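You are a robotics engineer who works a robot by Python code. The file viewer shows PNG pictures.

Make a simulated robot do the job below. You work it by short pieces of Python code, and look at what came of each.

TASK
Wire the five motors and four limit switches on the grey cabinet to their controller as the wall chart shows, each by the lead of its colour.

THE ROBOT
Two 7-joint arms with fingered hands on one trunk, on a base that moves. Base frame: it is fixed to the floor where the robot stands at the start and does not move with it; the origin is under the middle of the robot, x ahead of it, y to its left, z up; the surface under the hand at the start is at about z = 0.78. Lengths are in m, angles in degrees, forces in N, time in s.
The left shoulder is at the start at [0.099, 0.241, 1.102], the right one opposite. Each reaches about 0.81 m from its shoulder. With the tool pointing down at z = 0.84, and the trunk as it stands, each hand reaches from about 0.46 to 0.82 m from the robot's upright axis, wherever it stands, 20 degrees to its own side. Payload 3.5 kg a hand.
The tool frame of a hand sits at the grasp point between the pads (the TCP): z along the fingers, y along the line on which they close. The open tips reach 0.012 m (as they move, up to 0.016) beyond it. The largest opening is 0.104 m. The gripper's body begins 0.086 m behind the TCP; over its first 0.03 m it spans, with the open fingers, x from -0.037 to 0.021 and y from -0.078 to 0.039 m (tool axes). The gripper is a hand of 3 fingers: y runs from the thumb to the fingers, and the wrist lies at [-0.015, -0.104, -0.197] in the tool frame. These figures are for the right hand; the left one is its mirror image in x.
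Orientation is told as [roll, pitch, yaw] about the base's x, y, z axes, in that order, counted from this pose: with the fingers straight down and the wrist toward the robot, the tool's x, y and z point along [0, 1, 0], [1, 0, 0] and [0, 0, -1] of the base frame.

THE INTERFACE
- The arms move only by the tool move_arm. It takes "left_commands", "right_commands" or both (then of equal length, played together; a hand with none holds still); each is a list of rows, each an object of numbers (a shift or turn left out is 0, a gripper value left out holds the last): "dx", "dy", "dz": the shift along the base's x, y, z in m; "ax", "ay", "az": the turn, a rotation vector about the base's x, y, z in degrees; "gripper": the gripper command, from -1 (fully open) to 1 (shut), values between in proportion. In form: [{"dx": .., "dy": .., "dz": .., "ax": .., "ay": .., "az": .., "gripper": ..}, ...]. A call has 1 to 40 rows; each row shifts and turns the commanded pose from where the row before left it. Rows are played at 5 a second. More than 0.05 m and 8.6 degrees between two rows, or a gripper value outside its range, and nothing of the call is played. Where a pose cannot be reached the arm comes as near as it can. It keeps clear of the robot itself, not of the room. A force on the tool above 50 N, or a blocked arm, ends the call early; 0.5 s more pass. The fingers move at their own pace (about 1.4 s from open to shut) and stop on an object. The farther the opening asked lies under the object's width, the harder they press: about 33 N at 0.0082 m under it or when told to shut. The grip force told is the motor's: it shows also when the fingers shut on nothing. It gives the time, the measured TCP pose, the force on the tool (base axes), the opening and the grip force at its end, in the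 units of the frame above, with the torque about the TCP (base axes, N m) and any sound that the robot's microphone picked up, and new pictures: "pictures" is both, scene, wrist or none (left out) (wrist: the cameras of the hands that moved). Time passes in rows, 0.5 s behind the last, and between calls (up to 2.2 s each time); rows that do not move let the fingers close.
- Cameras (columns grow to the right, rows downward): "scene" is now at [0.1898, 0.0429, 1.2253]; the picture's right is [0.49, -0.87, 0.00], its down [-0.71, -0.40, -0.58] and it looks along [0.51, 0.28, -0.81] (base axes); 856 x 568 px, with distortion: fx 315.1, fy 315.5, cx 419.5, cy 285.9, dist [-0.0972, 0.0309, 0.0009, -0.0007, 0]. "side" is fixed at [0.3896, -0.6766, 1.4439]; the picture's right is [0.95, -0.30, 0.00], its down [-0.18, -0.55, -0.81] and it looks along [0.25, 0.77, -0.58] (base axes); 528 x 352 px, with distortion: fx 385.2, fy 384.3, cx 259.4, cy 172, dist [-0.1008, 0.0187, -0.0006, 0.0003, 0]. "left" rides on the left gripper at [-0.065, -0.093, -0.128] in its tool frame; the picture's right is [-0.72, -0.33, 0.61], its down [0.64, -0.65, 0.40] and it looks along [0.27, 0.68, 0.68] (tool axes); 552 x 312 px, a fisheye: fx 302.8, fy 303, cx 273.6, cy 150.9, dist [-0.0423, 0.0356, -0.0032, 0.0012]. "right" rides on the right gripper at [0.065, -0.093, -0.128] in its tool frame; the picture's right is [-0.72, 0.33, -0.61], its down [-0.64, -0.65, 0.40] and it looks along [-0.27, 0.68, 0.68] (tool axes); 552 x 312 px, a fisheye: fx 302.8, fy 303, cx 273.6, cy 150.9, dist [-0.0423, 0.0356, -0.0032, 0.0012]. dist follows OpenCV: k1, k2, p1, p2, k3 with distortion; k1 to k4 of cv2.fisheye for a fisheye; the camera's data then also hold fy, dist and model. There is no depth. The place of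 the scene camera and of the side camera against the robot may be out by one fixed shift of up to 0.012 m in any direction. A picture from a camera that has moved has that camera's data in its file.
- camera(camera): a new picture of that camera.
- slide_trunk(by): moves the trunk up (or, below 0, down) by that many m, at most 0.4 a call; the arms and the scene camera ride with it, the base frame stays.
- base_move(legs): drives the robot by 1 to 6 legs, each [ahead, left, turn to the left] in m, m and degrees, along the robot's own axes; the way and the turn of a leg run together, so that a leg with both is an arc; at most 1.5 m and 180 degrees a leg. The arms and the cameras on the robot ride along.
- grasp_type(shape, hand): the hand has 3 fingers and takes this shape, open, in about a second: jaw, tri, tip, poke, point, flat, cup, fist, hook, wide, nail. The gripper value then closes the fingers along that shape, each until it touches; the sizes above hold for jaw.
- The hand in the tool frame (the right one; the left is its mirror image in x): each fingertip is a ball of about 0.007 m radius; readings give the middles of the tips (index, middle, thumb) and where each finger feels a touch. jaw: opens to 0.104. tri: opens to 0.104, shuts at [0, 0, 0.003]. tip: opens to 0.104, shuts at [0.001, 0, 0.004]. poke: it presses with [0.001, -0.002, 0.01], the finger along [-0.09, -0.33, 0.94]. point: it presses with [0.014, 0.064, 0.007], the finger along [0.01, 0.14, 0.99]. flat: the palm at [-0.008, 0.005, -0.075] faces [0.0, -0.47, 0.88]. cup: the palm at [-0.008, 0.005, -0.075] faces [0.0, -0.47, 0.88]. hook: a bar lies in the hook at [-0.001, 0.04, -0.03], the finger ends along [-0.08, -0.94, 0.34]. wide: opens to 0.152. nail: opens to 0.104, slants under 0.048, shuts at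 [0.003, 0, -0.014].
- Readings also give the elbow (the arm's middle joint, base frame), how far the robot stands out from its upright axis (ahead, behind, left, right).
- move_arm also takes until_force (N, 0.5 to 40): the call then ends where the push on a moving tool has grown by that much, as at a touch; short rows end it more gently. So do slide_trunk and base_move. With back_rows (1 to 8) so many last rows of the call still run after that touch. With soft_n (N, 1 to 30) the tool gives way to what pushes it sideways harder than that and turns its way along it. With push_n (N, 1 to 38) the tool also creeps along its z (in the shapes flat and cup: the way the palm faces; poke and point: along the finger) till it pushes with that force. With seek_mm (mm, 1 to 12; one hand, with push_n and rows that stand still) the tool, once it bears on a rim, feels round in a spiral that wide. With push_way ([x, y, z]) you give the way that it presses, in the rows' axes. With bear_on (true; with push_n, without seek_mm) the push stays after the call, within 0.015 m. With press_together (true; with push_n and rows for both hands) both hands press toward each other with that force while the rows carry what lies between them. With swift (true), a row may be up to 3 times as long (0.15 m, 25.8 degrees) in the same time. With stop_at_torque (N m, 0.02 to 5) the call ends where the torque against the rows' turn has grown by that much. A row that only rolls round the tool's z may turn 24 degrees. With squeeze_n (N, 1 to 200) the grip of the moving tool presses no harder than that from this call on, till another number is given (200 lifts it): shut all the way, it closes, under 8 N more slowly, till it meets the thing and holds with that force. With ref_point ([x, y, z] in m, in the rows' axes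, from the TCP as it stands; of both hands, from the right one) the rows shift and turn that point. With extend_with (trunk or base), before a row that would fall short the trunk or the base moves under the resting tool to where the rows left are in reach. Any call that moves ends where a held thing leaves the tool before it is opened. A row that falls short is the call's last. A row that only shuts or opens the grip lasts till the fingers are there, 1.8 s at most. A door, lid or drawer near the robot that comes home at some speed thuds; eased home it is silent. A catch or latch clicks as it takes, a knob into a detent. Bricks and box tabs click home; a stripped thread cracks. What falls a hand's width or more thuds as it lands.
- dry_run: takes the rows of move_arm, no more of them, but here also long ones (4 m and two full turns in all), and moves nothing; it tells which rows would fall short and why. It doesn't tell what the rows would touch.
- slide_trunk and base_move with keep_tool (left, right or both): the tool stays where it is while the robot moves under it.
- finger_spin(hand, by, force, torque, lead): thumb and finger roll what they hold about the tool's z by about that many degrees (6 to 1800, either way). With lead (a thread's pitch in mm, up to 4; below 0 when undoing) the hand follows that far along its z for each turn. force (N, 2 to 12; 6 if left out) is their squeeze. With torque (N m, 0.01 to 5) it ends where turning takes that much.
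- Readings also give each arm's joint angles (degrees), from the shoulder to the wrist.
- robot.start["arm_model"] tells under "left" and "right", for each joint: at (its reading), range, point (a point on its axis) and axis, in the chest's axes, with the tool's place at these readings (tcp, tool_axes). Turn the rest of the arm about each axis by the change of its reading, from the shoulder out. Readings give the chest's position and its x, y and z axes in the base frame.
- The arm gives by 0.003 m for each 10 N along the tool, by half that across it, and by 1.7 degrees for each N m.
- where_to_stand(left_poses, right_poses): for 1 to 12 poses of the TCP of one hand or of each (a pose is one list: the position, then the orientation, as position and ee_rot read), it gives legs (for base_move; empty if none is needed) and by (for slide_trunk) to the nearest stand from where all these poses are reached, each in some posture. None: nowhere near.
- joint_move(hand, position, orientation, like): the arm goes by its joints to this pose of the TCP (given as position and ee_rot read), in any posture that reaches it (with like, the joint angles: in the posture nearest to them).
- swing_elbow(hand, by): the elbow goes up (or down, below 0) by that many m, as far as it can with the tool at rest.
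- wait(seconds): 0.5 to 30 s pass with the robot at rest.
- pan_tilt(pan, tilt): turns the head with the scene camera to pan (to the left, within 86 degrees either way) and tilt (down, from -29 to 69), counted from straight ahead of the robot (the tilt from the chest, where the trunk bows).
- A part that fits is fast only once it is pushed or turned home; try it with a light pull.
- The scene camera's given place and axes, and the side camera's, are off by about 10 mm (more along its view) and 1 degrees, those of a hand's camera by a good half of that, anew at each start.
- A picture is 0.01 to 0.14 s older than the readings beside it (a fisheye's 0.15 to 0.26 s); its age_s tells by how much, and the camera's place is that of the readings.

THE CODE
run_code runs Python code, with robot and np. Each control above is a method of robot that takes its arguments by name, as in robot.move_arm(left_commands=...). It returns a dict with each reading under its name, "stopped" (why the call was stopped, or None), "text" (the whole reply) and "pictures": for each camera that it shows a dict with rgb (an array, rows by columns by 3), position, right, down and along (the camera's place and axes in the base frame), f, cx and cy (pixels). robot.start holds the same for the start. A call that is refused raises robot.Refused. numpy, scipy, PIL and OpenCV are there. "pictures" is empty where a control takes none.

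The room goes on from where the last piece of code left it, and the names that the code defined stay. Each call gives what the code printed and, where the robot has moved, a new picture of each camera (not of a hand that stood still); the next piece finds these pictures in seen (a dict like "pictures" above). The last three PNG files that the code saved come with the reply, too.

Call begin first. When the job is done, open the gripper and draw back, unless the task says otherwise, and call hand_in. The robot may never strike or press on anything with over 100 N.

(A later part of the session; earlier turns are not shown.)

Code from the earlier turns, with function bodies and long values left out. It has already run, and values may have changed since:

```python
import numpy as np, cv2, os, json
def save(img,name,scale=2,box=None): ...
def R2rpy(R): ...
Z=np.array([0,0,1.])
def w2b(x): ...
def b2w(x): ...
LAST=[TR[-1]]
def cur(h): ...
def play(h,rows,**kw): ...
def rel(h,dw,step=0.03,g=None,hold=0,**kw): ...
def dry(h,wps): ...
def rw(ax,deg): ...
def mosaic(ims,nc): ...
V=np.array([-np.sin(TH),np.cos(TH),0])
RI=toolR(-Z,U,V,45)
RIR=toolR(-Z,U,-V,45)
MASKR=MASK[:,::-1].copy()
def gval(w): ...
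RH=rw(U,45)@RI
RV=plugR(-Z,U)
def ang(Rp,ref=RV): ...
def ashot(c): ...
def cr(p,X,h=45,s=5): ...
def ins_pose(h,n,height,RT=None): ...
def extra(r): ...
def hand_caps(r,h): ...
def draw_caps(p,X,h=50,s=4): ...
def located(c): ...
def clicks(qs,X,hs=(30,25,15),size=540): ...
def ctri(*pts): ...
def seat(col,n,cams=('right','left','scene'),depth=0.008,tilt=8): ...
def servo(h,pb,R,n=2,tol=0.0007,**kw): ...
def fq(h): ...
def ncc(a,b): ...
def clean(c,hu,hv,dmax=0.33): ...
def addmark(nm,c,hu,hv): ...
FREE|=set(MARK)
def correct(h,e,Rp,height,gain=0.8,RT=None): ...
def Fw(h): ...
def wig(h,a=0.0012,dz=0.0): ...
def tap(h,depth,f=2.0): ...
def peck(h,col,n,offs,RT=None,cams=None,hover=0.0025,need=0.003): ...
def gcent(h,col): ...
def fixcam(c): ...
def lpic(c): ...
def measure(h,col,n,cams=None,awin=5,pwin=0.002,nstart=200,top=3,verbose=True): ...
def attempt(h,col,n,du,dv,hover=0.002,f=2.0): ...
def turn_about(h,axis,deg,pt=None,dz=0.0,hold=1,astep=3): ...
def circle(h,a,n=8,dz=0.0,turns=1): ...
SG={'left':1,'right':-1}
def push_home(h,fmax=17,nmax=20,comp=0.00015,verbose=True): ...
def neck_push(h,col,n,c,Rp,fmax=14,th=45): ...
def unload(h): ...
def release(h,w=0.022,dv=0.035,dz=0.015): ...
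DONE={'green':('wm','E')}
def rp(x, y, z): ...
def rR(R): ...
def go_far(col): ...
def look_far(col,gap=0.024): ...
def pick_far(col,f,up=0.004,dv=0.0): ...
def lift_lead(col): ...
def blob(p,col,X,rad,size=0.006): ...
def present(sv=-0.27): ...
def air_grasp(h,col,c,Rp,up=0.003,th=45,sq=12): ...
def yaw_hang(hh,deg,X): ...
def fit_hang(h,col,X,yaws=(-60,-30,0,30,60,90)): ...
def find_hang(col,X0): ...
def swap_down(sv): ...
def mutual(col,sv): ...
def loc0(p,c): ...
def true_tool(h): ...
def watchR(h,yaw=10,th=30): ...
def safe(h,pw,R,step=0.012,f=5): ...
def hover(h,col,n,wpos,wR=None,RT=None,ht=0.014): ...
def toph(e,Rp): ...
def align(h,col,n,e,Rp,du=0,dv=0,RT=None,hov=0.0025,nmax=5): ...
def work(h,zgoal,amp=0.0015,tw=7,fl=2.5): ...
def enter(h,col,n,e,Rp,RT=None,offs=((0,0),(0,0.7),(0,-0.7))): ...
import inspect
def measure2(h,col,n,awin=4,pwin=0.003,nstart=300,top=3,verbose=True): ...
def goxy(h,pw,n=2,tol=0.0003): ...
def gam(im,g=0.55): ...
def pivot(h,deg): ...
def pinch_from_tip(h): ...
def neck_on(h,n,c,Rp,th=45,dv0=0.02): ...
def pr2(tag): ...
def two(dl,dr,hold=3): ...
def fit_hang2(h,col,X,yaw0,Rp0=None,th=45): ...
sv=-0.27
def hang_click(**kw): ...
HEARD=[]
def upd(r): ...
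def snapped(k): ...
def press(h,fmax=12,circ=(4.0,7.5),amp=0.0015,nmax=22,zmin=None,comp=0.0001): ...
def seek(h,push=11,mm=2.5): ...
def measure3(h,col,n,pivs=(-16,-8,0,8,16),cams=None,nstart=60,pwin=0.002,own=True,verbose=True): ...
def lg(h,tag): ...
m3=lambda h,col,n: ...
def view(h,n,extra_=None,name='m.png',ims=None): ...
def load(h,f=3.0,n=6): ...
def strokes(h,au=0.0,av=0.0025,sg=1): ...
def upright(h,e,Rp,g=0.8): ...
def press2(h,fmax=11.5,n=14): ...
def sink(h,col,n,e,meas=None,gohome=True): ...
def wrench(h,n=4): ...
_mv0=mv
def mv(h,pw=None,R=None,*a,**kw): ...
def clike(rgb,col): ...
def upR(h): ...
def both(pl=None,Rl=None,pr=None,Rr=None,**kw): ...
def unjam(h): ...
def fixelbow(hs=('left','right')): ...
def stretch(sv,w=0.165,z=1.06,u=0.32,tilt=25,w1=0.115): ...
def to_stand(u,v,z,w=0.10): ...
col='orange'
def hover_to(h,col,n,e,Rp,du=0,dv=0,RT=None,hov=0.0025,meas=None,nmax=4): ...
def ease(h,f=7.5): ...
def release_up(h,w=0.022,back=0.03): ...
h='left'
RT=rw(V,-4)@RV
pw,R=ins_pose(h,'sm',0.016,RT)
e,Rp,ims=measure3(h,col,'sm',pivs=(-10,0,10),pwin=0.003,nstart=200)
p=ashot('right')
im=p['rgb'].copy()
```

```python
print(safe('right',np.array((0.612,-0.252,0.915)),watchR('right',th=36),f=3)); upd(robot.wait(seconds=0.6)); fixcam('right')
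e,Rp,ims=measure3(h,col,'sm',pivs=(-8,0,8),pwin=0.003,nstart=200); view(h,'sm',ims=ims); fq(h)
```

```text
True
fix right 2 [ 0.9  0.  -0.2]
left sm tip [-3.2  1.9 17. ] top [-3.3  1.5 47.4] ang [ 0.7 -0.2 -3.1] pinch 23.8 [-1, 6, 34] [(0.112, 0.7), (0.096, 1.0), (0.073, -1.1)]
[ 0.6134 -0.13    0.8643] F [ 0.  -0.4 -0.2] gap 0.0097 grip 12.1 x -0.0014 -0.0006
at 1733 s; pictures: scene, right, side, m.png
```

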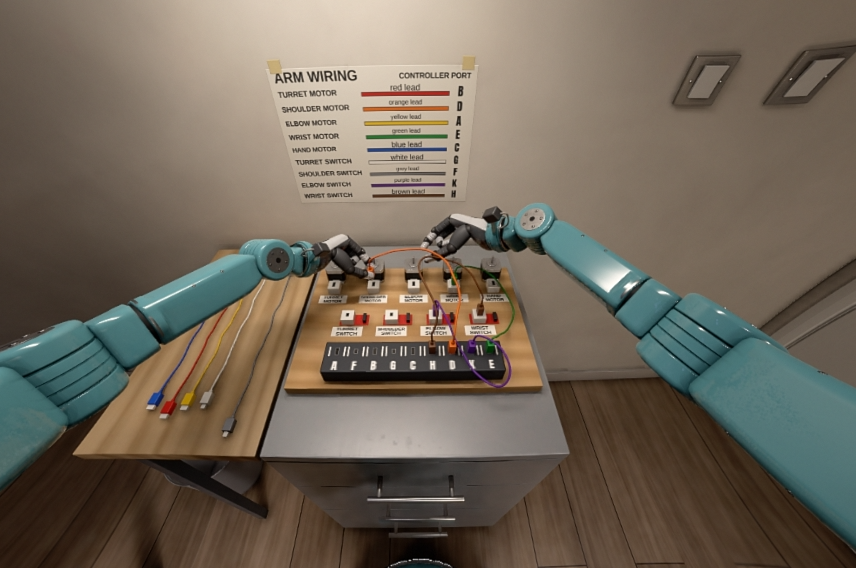

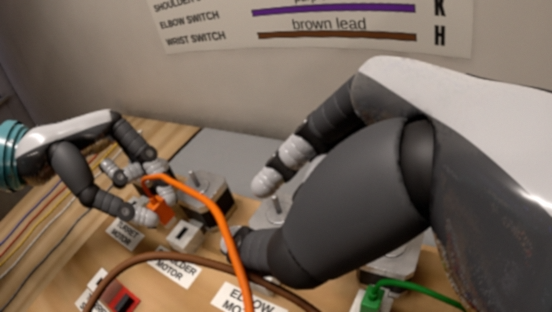

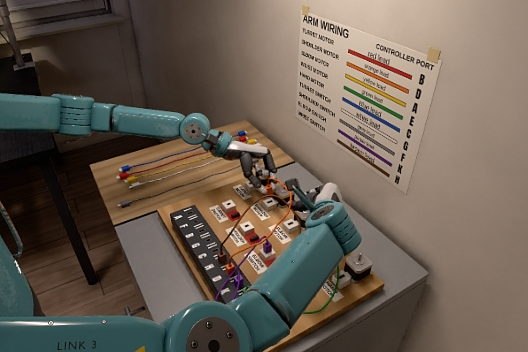

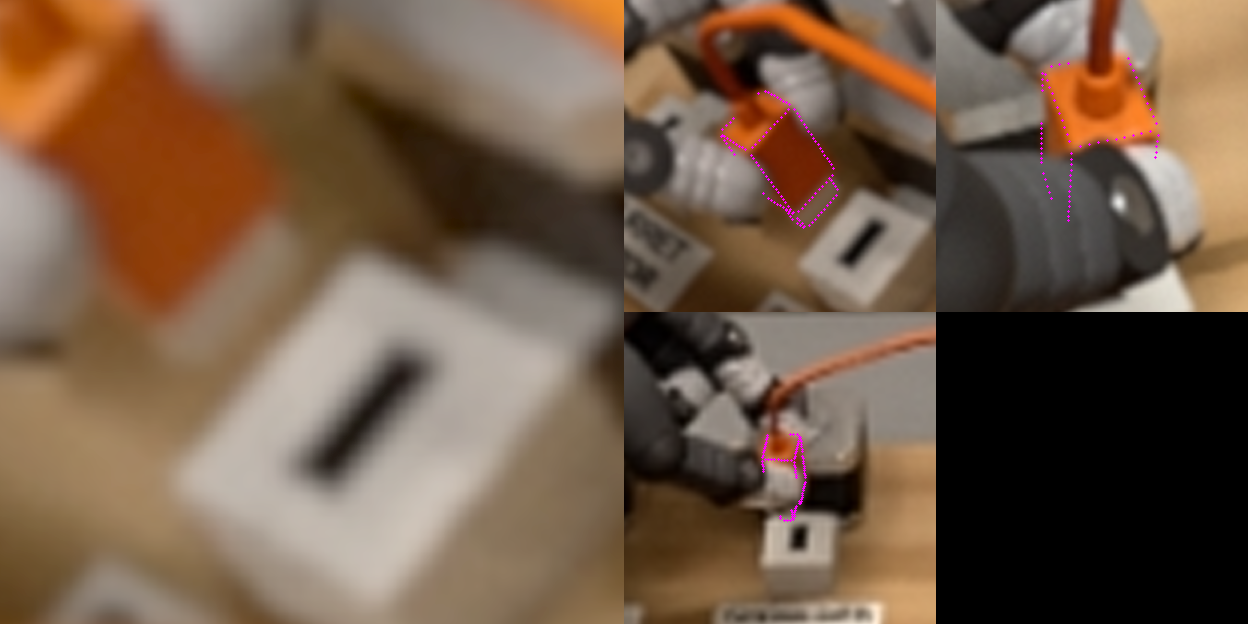

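```python
e,Rp=hover_to(h,col,'sm',e,Rp,RT=RT)
s_,e,Rp,ims=sink(h,col,'sm',e,gohome=False); print(s_); view(h,'sm',ims=ims); wrench(h); print(LAST[0]['left_touch'])
```

```text
left sm tip [0.3 0.6 3.8] top [-1.4  0.8 34.3] ang [-0.5 -3.1  2.1] pinch 22.6 [-1, 6, 34] [(0.171, -0.5), (0.15, -1.0)]
tap 6.0 of 3.8 [ 615.3 -132.   843.6] F [ 0.8 -0.   3.4] Tz 0.00
left sm tip [-0.1  1.1 -2.6] top [-2.5  1.8 27.8] ang [-1.4 -4.5  1.3] pinch 24.0 [-1, 6, 34] [(0.179, -1.4), (0.178, -1.2)]
strokes [[-0.3, 0.9, 4.0], [0.1, -1.2, 2.8], [0.3, -0.2, 3.3]]
left sm tip [ 0.2  1.6 -3.5] top [-1.6  3.3 26.9] ang [-3.2 -3.4  0.1] pinch 23.3 [-1, 6, 33] [(0.252, -3.2), (0.251, -3.0)]
upright dv -1.0 [-0.4  0.6  3.4]
in
F [-0.1  0.3  2.9] T [-0.027  0.006  0.01 ] load at (u,v) mm [ -1. -12.]
[[0.0003, 0.0069, 0.0032], None, [-0.0008, -0.0078, 0.0027]]
at 1745 s; pictures: scene, left, side, m.png
```

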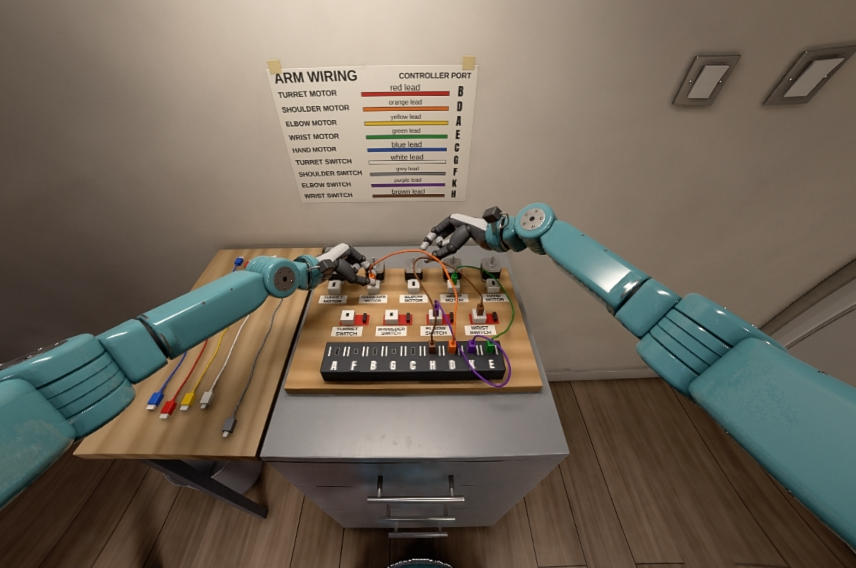

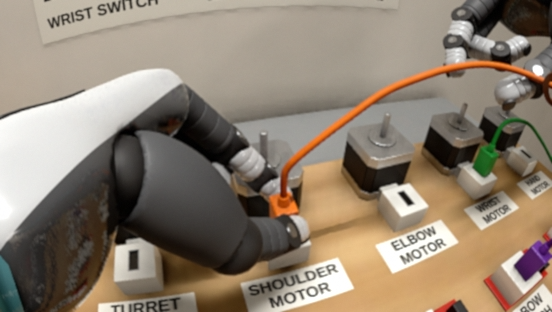

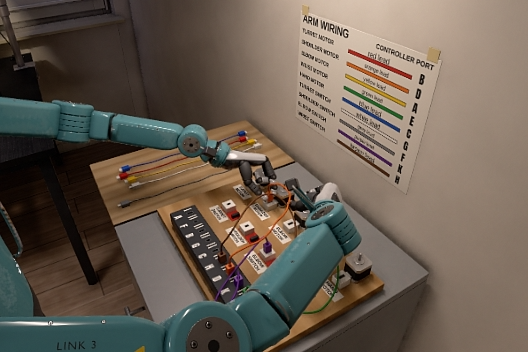

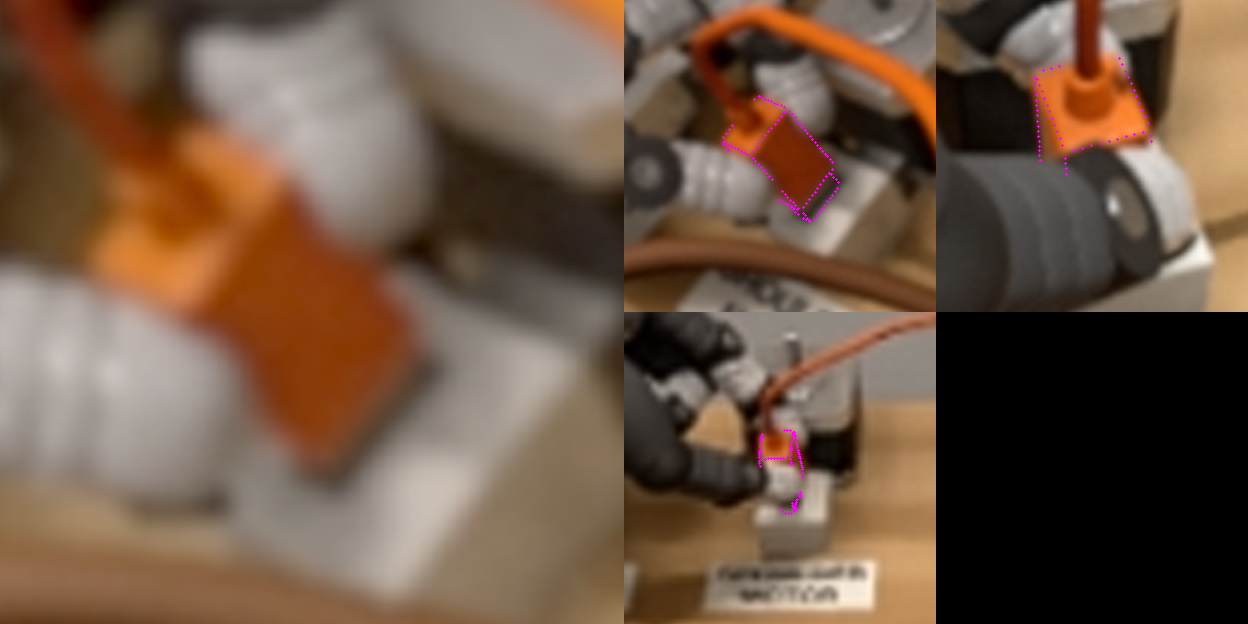

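```python
src=inspect.getsource(measure3).replace("own=True,verbose=True):","own=True,verbose=True,inslot=False):").replace("return np.sum(((cc+RR@loc-pin)/0.0025)**2)","return (np.sum(((cc+RR[:,0]*(TIPL-0.002)-w2b(SOCK[n]))[:2]/0.0005)**2) if inslot else 0)+np.sum(((cc+RR@loc-pin)/0.0025)**2)")
exec(src)
m4=lambda h,col,n: measure3(h,col,n,pivs=(-4,4),nstart=80,inslot=True,pwin=0.003)
e,Rp,ims=m4(h,col,'sm')
for j in range(2):
    load(h,6,4); lg(h,'load'); wrench(h,3); strokes(h,0,0.002,-1); e,Rp,ims=m4(h,col,'sm')
    if e[2]<-0.0045: break
view(h,'sm',ims=ims); print(LAST[0]['left_touch'])
```

```text
left sm tip [-0.1  0.1 -3.7] top [-1.7  1.1 26.8] ang [-1.8 -3.2 -0.6] pinch 23.9 [-1, 6, 33] [(0.237, -1.8), (0.237, -1.7)]
load [ 616.8 -131.6  840.9] F [-1.2  0.5  6. ] Tz 0.01
F [-1.3  0.3  6.1] T [-0.01  -0.001  0.003] load at (u,v) mm [ 4. -3.]
strokes [[0.3, 1.4, 5.6], [-0.3, -1.2, 5.4], [-0.1, 0.1, 6.0]]
left sm tip [-0.1  0.  -4.6] top [-2.8  1.  25.8] ang [-2. -5.  2.] pinch 22.1 [1, 6, 33] [(0.171, -2.0), (0.163, -2.0)]
[[-0.0011, 0.006, 0.003], None, [-0.0008, -0.0095, 0.0024]]
at 1754 s; pictures: scene, side, m.png
```

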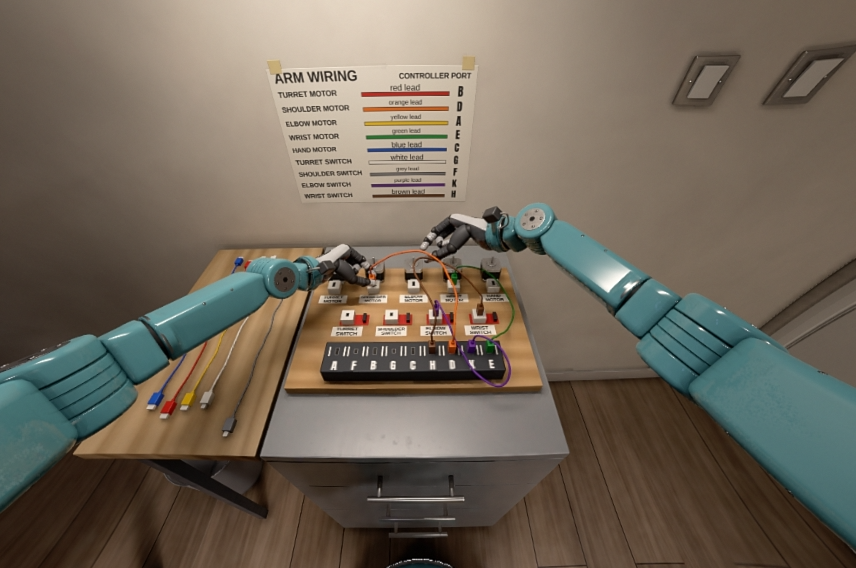

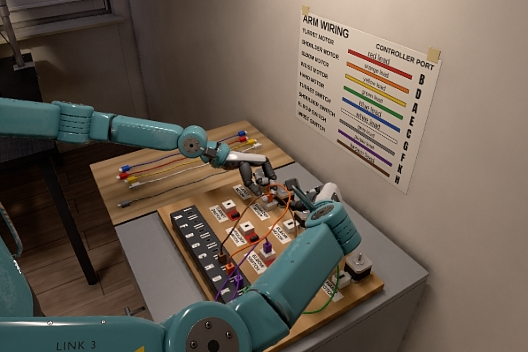

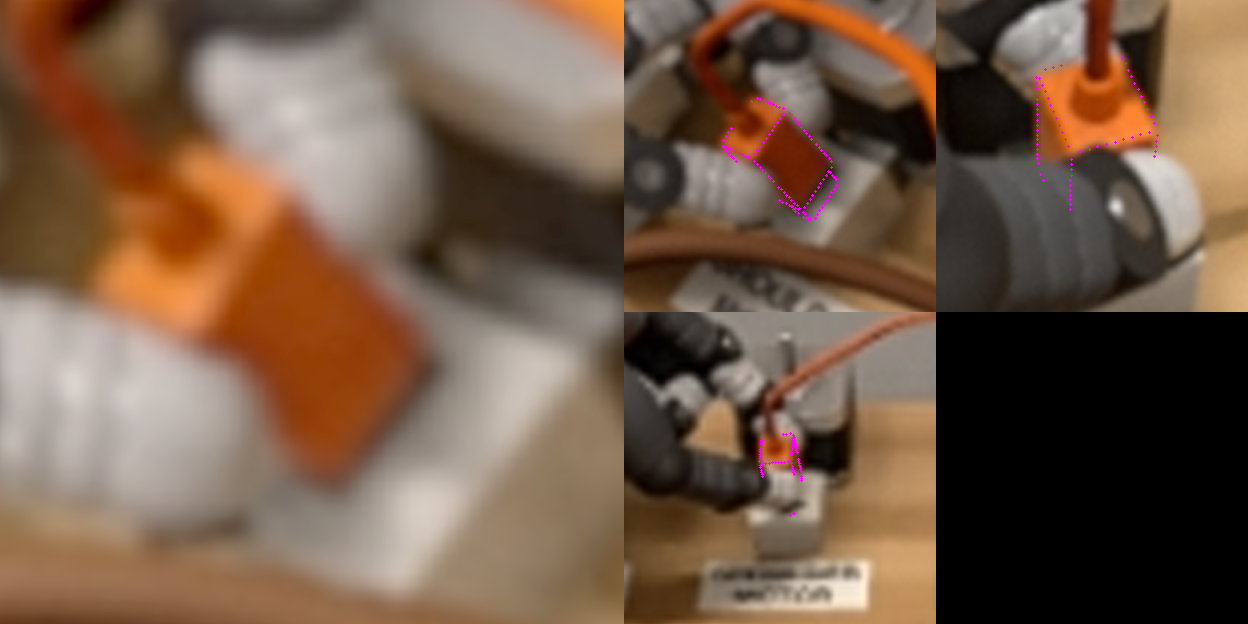

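```python
k=len(HEARD); sn=press2(h,fmax=8.5); wrench(h,3); print(LAST[0]['left_touch'])
e,Rp,ims=m4(h,col,'sm')
unload(h); play(h,[{'gripper':gval(0.019)},{'dx':0.}]); lg(h,'open')
r=rel(h,(-0.001,0.02,0.014),step=0.005,until_force=4); print(r['stopped']); rel(h,(-0.004,0.025,0.012),step=0.008,hold=2)
c,Rp,ims=seat(col,'sm',depth=0.005); save(mosaic(ims,3),'m.png',1.2)
```

```text
press [(0.0, 6.8), (0.2, 8.4), (1.2, 9.6)] [-0.7 -0.6  9.6]
F [-1.2 -0.3  9.6] T [-0.027  0.03  -0.007] load at (u,v) mm [-1. -2.]
[[-0.0004, 0.0054, 0.003], None, [-0.0011, -0.0091, 0.0036]]
left sm tip [ 0.1  0.  -5. ] top [-2.4  0.5 25.3] ang [-1.  -4.6  3.5] pinch 21.9 [1, 6, 33] [(0.174, -1.0), (0.173, -1.0)]
open [ 614.4 -132.9  843.6] F [-0.8 -0.1 -0.4] Tz -0.02
None
orange sm top mm [-3.   1.1 25.1] ang [-2.7 -8.  -2.5] score [0.308, 0.308, 0.307]
at 1766 s; pictures: scene, left, side, m.png
```

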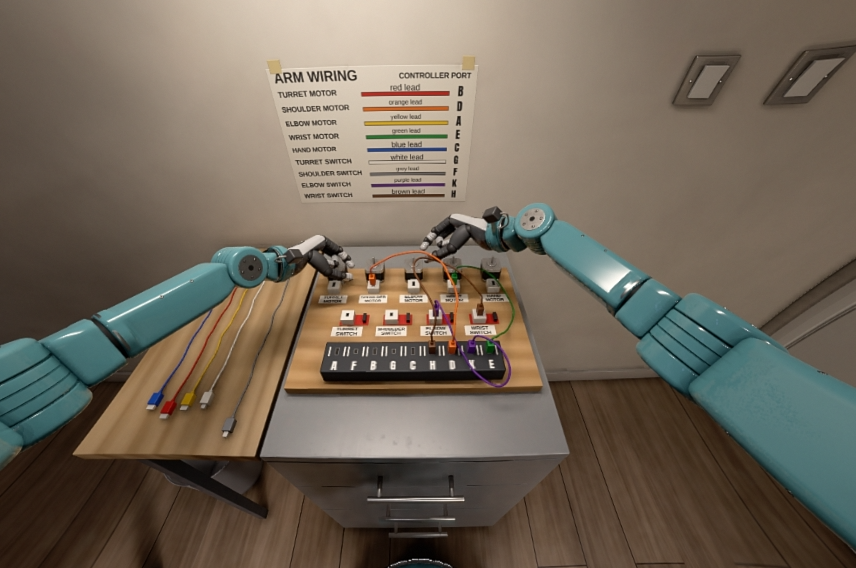

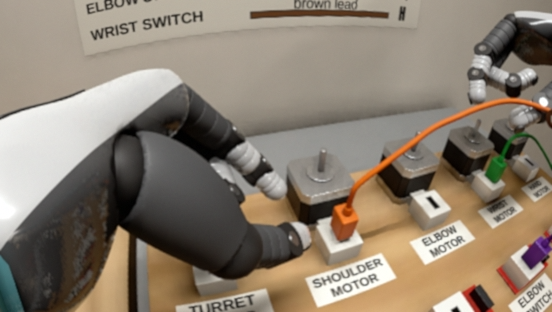

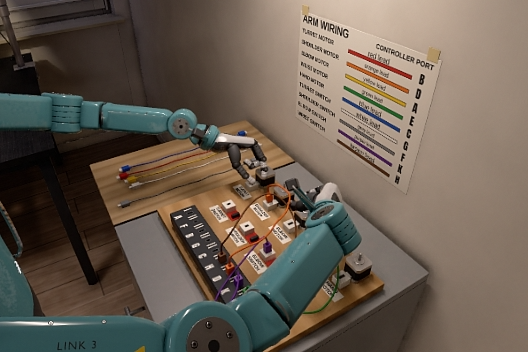

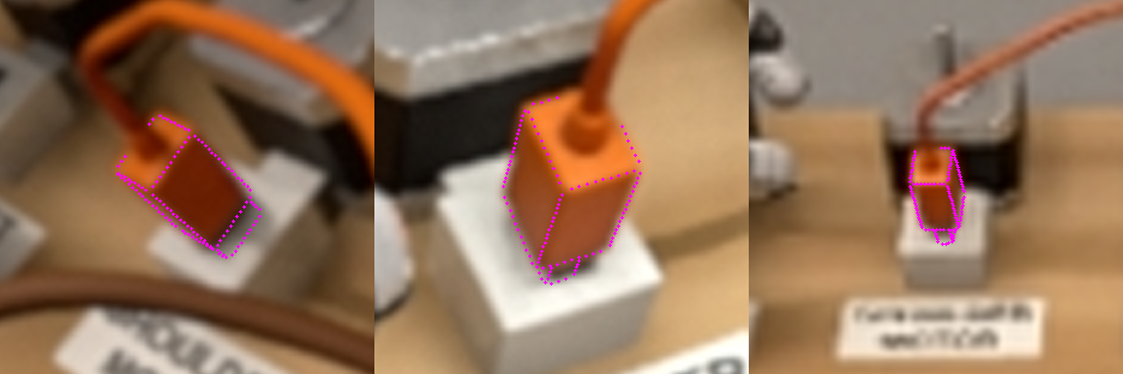

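```python
k=len(HEARD); sn=neck_push(h,col,'sm',c,Rp,fmax=15,th=48); print(sn)
if sn: rel(h,(0,0,-0.001),hold=3); lg(h,'more')
else:
    ease(h,8); circle(h,0.002); sn=push_home(h,fmax=16,comp=0.00003)
release(h,w=0.017); rel(h,(0,0.012,0),hold=2)
c,Rp,ims=seat(col,'sm'); save(mosaic(ims,3),'m.png',1.2)
```

```text
left p [ 0.6136 -0.1305  0.8635] F [ 0.2 -0.   2.5] gap 0.0 grip 7.7 tips [-0.0025, 0.0042, 0.0042] [-0.0002, -0.0071, 0.0048] touch [None, None, [0.0037, -0.005, 0.0082]]
[ 0.6168 -0.13    0.8635] F [-0.9  0.4  3.4] gap 0.0 grip 7.8 x -0.0005 -0.0004 
  >> heard: snap
push [4.2, 7.2, 8.3, 8.6, 9.6, 10.6, 7.6, ['heard: snap']]
[ 0.6181 -0.1313  0.8583] F [-0.3  0.7  7.6] gap 0.0 grip 8.5 x -0.0006 -0.0004 ['heard: snap']
True
more [ 618.  -131.1  858.2] F [0.7 0.9 7.6] Tz -0.01
orange sm top mm [-1.2 -0.4 22.6] ang [-0.1 -4.2  3.1] score [0.3, 0.3, 0.296]
at 1789 s; pictures: scene, left, side, m.png
```

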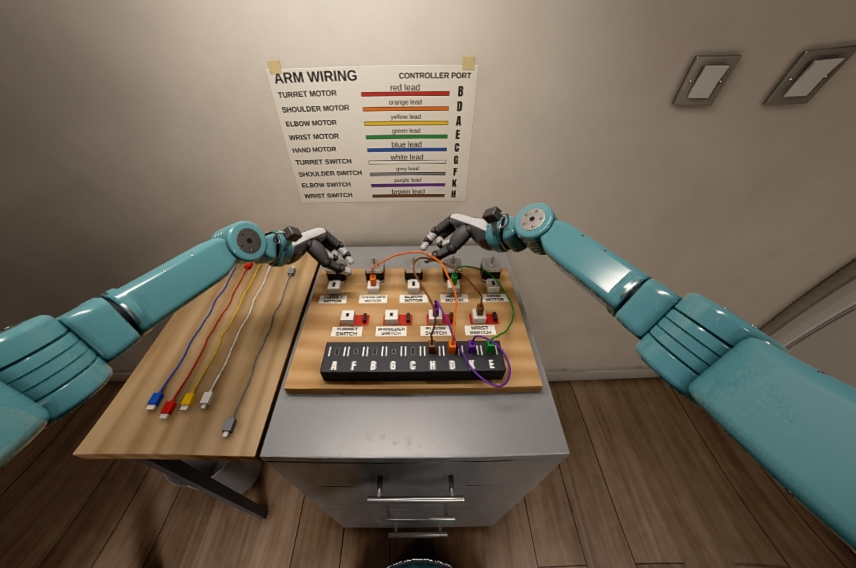

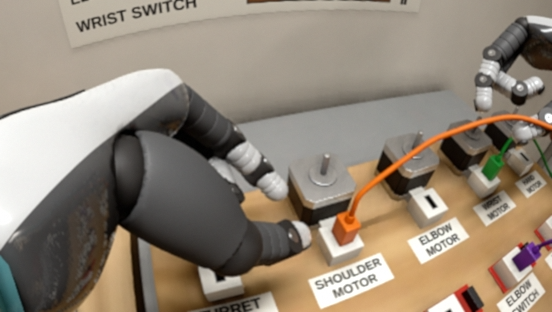

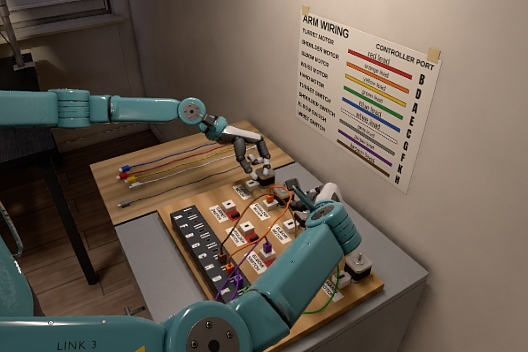

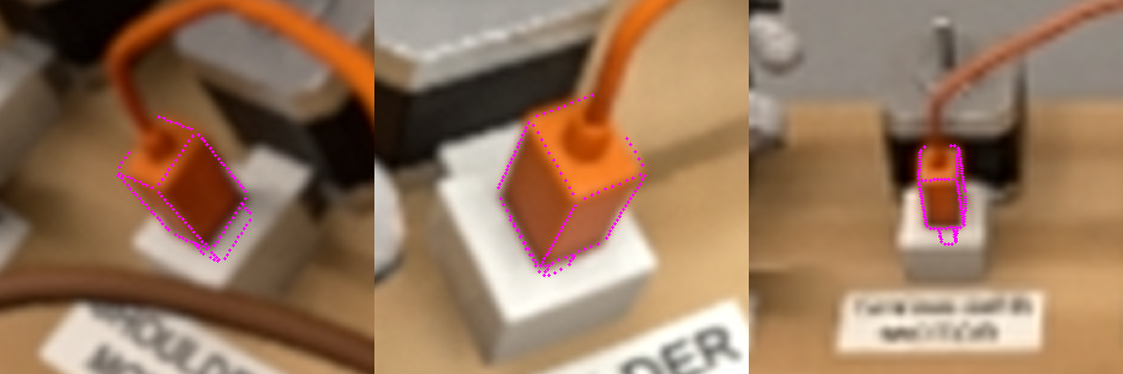

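```python
FREE.discard('sm'); DONE['orange']=('sm','D')
def retract():
    for h_ in('left','right'):
        p=b2w(cur(h_)[0]); r=_mv0(h_,p+[0,SG[h_]*0.02,1.05-p[2]],None,step=0.015,until_force=4) if p[2]<1.03 else None
        if r and r['stopped']: raise RuntimeError('retract met something '+h_)
    both(rp(0.50,0.16,1.09),rR(RI),rp(0.48,-0.20,1.09),rR(RIR),step=0.025)
retract(); go_far('blue'); f=look_far('blue',0.021); print(f)
```

```text
left w [0.5982 0.2473 0.9862] rot [45.2, -0.1, -76.7] F [-0.1  0.2  0.8] gap 0.0156 grip 0.0 q [37, 85, -16, 116, 89, -44, -58] elb [0.26 0.53 1.09]
right w [ 0.2091 -0.3383  1.0498] rot [44.8, 0.1, -6.6] F [ 0.6 -1.2  0.1] gap 0.0245 grip 0.0 q [73, 115, -53, 133, 135, -40, 23] elb [-0.22 -0.42  1.18]
stand [ -0.0509   0.0747 -19.9276   1.1109] t 1818.8
[ 0.3883  0.7479  0.2477 -1.3436] [ 0.3685  0.7465  0.2481 -2.7762]
left w [0.7439 0.2482 0.8343] rot [45.2, -0.1, -76.6] F [ 0.1 -0.6 -0.4] gap 0.0197 grip 0.0 q [52, 49, -25, 68, 84, -49, -97] elb [0.34 0.42 0.97]
stand [ -0.0508   0.0747 -19.9276   1.1107] t 1822.3
[ 0.3784  0.7472  0.2479 -2.0599]
at 1822 s; pictures: scene, right, left, side, a.png
```

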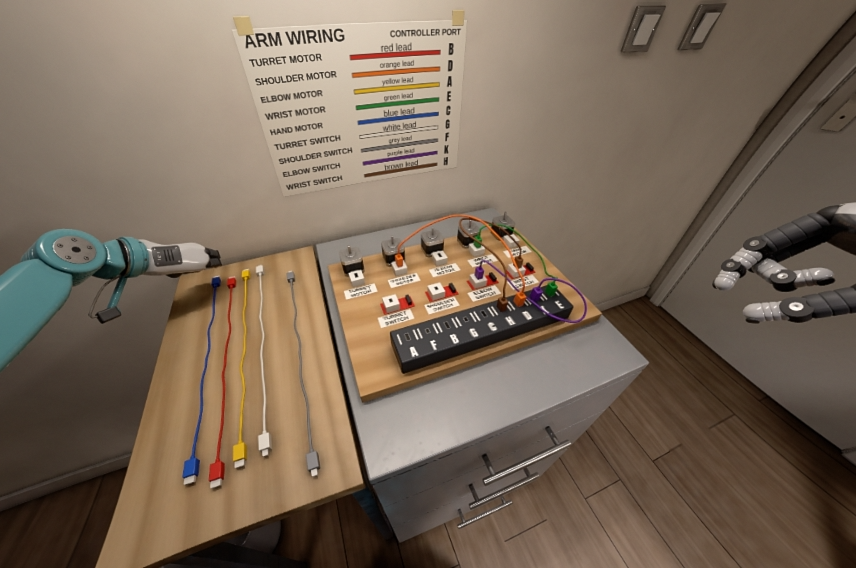

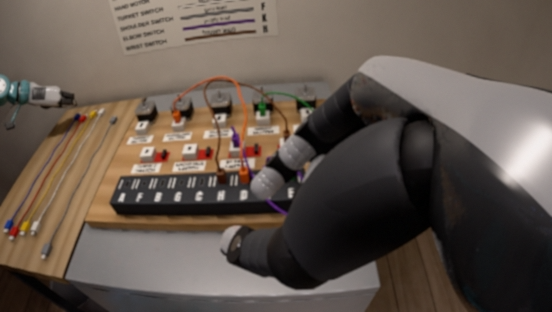

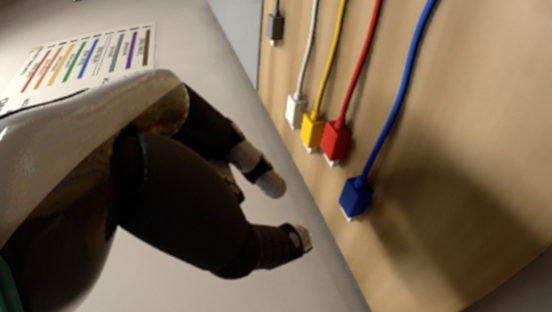

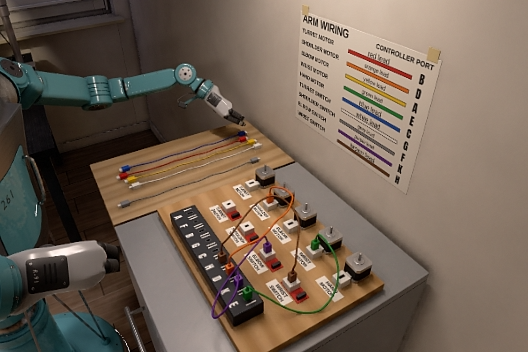

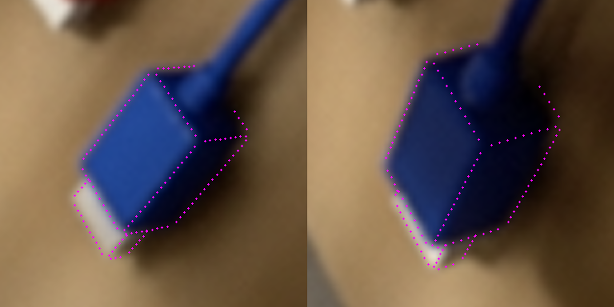

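```python
ok=pick_far('blue',f,up=0.004,dv=0); print(ok)
if ok:
    lift_lead('blue'); present(sv=-0.27); fq('left')
```

```text
left p [0.7404 0.2491 0.7922] F [0.5 0.7 0.7] gap 0.0193 grip 0.1 tips [0.0, 0.0169, 0.0041] [0.0, -0.0187, 0.0028] touch [[-0.0013, 0.0295, -0.0179], None, None]
left p [0.7404 0.2487 0.8084] F [-0.4  0.   0. ] gap 0.0114 grip 10.2 tips [-0.0002, 0.0112, 0.0042] [0.0002, -0.0133, 0.0028] touch [[-0.0007, 0.0065, 0.0034], None, [-0.0001, -0.0082, 0.0032]]
True
left p [0.5003 0.2257 1.2915] F [-0.7 -0.4 -0.2] gap 0.0109 grip 9.9 tips [-0.0002, 0.0112, 0.0042] [-0.0009, -0.0133, 0.0025] touch [[-0.0008, 0.0079, 0.0045], None, [0.0003, -0.0069, 0.003]]
left w [ 0.3285 -0.1694  1.2802] rot [0.2, -0.3, 13.6] F [-0.8  0.2  0.7] gap 0.0109 grip 10.2 q [101, 26, -63, 99, 64, -106, 63] elb [0.15 0.08 1.34]
right w [ 0.3285 -0.4194  0.9808] rot [45.0, 0.0, 13.2] F [-0.  -0.9  0.3] gap 0.0315 grip 0.1 q [43, 52, -57, 102, 62, -30, 57] elb [ 0.   -0.74  1.14]
stand [-0.1787 -0.2721 -0.0276  1.2924] t 1861.8
[ 0.3285 -0.1694  1.2802] F [-0.   0.1 -0.2] gap 0.0109 grip 10.2 x -0.0007 0.0006
at 1862 s; pictures: scene, right, left, side
```

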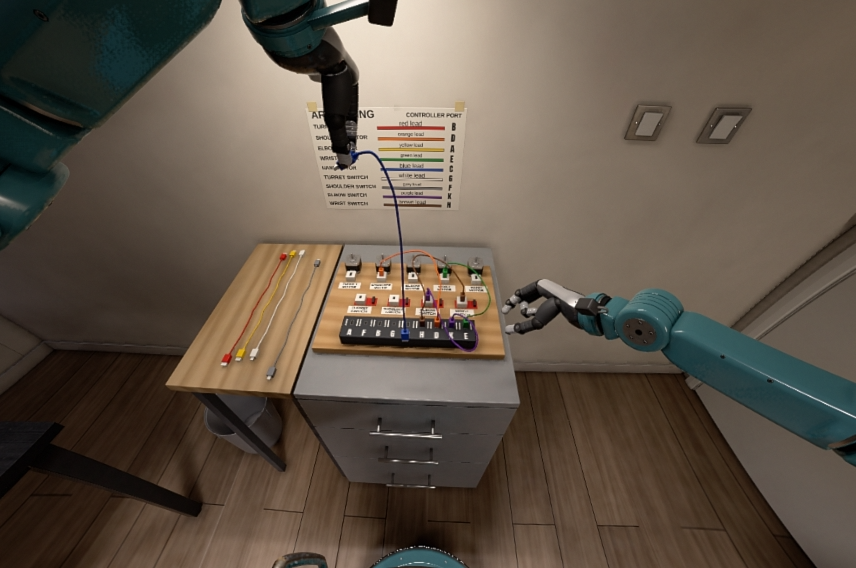

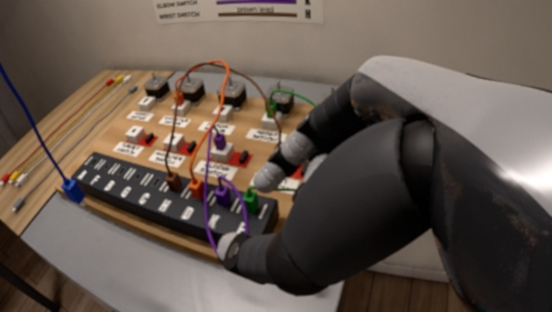

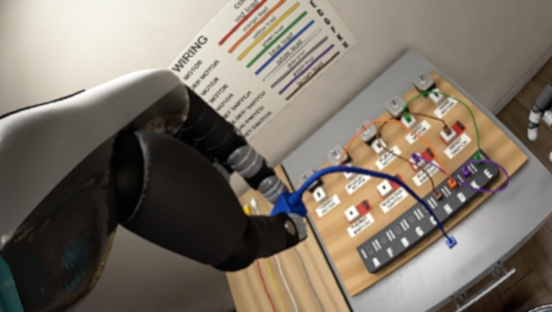

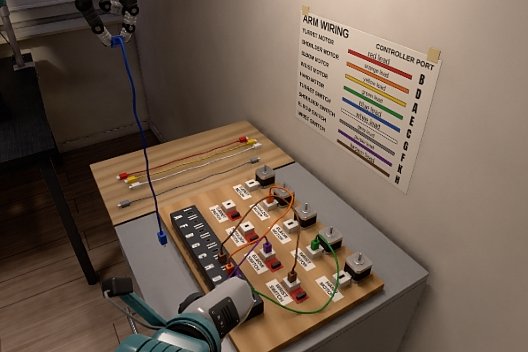

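```python
col='blue'
X=hang_click(right=(73,190),scene=(404,335),left=(451,243))
c,Rp,ims=fit_hang('right',col,X); yaw=ang(Rp)[2]; ims2=[]
if -60<yaw<35:
    ok,ims2=air_grasp('right',col,c,Rp,up=0.0072,th=50); print(ok)
    if ok: swap_down(sv)
save(mosaic(ims+ims2,5),'m.png',1)
```

```text
[ 0.3257 -0.2262  0.9288] [array([0.1, 0.9]), array([ 0.4, -0.6]), array([-0.4,  0.6])]
[ 0.3271 -0.2298  0.9319] [  6.8   2.3 -90. ] [(0.283, 89.8), (0.283, 89.8), (0.282, -89.2), (0.131, -9.5)] [1.2 0.2]
at 1866 s; pictures: scene, right, side, m.png
```

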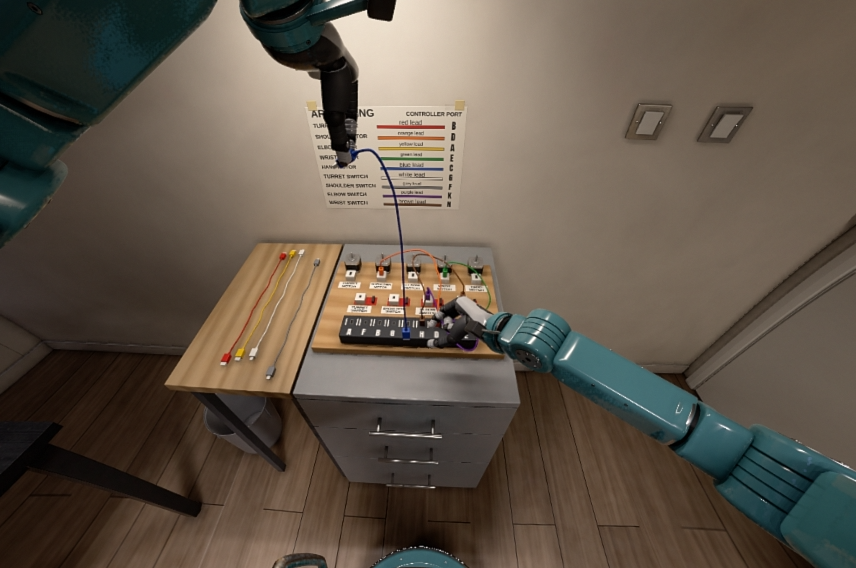

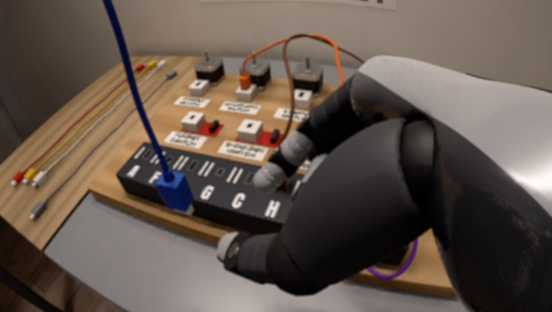

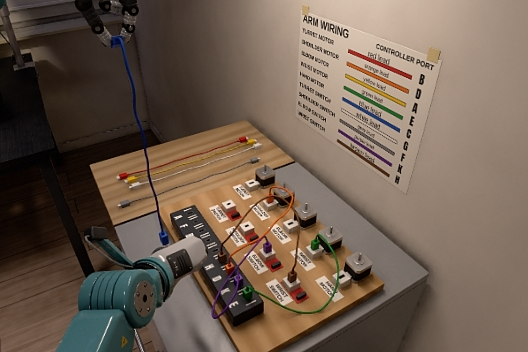

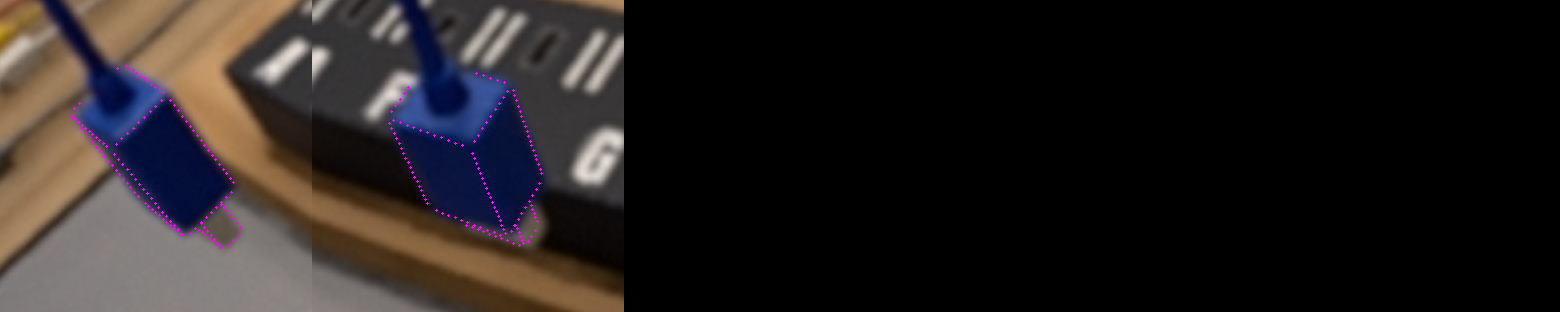

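```python
def side_grasp_R(col,c,yaw,up,th):
    cw=np.array([0.37,-0.33,0.957]); sh=cw-b2w(c)
    mv('right',(0.30,-0.40,0.99),rw(Z,-30)@RIR); assert safe('right',cw+[-0.10,-0.03,0.02],rw(Z,-80)@RIR)
    rel('left',sh,step=0.006,hold=1); upd(robot.wait(seconds=9))
    c,Rp,ims=fit_hang2('right',col,c+w2b(sh),yaw)
    ok,ims2=air_grasp('right',col,c,Rp,up=up,th=th); print(ok)
    if ok:
        both((0.36,-0.22,1.28),RH,(0.35,-0.35,1.0),rw(Z,-50)@RIR,step=0.015,astep=4); both((0.33,-0.18,1.26),RH,(0.32,-0.36,1.02),RIR,step=0.015,astep=4)
    return ok,ims+ims2
ok,ims=side_grasp_R(col,c,-90,0.0072,50); save(mosaic(ims,5),'m.png',1)
if ok: swap_down(sv)
```

```text
[ 0.3704 -0.3266  0.9525] [  2.3  -5.5 -94.3] [(0.33, -94.3), (0.328, -93.6), (0.327, -93.3)] [ 1.9 -0.5]
near [-0.6 -4.  -0.5] [ -0.2  -5.3 -93. ] 0.255
err mm [ 1.2 -1.6 -0.3] 0.194
right p [ 0.3672 -0.3297  0.9604] F [ 0.1 -0.1  0. ] gap 0.0101 grip 12.1 tips [-0.0003, 0.0129, 0.0033] [-0.0002, -0.0105, 0.0032] touch [[-0.0006, 0.0094, 0.0039], None, [-0.0005, -0.0061, 0.003]]
True
right p [ 0.3007 -0.3592  1.2905] F [ 0.3  0.1 -0.3] gap 0.0113 grip 11.7 tips [0.0008, 0.0133, 0.0043] [0.001, -0.0119, 0.0032] touch [[0.0017, 0.0091, 0.0037], None, [0.0013, -0.006, 0.0027]]
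right p [ 0.301  -0.3581  1.2903] F [ 0.   0.1 -0.1] gap 0.0099 grip 11.8 tips [0.0001, 0.0144, 0.0042] [0.0014, -0.0113, 0.0028] touch [[0.0003, 0.009, 0.0044], None, [0.0008, -0.0055, 0.0031]]
at 1920 s; pictures: scene, right, left, side, m.png
```

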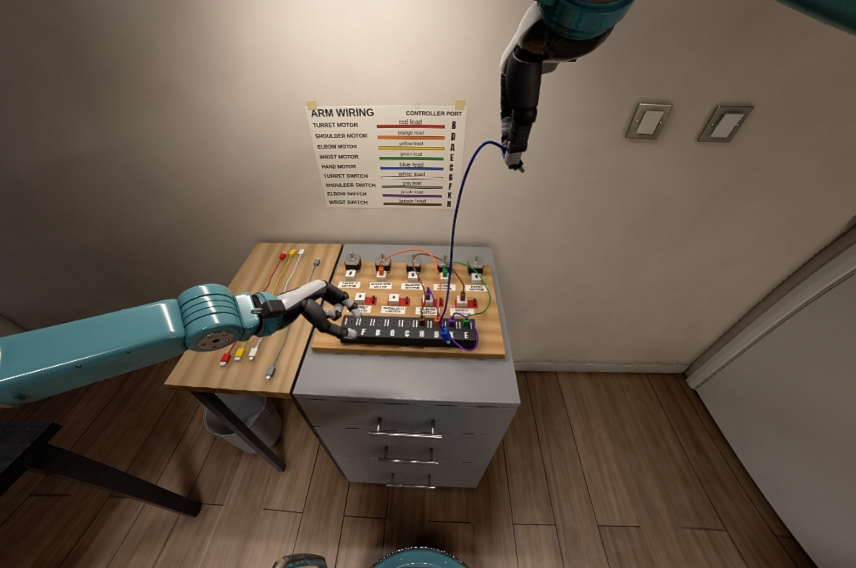

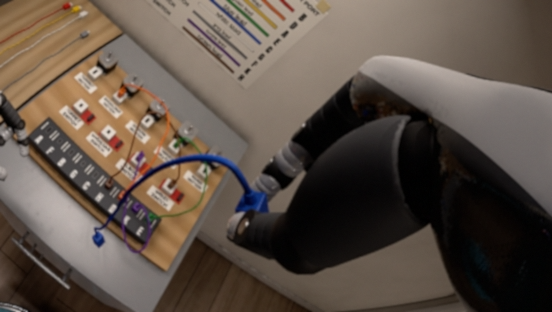

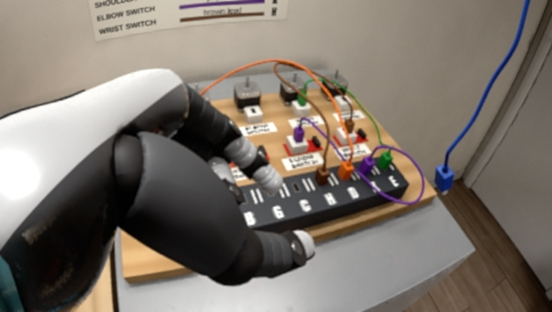

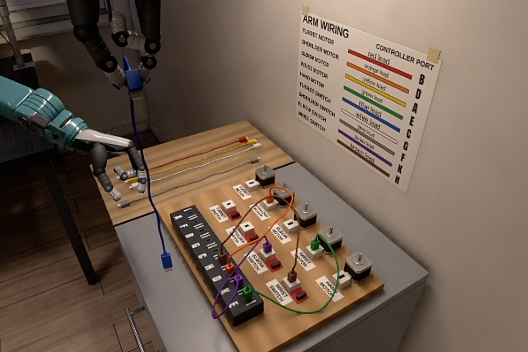

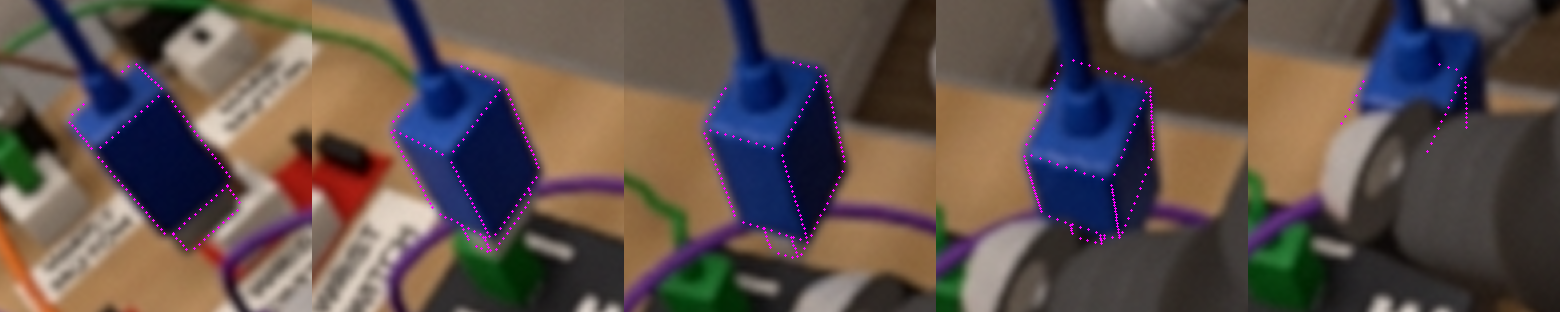

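```python
upd(robot.wait(seconds=3))
X=hang_click(left=(444,178),scene=(445,334),right=(98,240))
c,Rp,ims=fit_hang('left',col,X); yaw=ang(Rp)[2]; ims2=[]
if -35<yaw<60:
    ok,ims2=air_grasp('left',col,c,Rp,up=0.006,th=52); print(ok)
save(mosaic(ims+ims2,5),'m.png',1)
```

```text
[ 0.3069 -0.3038  0.9554] [array([0.9, 0.7]), array([0.2, 0.2]), array([ 0.1, -1.1])]
[ 0.3079 -0.3075  0.953 ] [-25.6   0.4  -5.1] [(0.285, -5.1), (0.283, -5.5), (0.281, -3.7), (0.109, 86.4)] [-1.5  0.6]
near [ 1.3 -0.1 -0.7] [-26.2  -0.   -8.1] 0.326
err mm [ 1.   0.9 -0.6] 0.26
left p [ 0.3107 -0.2996  0.9586] F [-0.1 -0.1  0.1] gap 0.0093 grip 11.9 tips [-0.0005, 0.0115, 0.0042] [-0.0001, -0.0145, 0.0027] touch [[-0.0015, 0.0072, 0.0033], None, [0.0004, -0.0073, 0.0031]]
True
at 1935 s; pictures: scene, left, side, m.png
```

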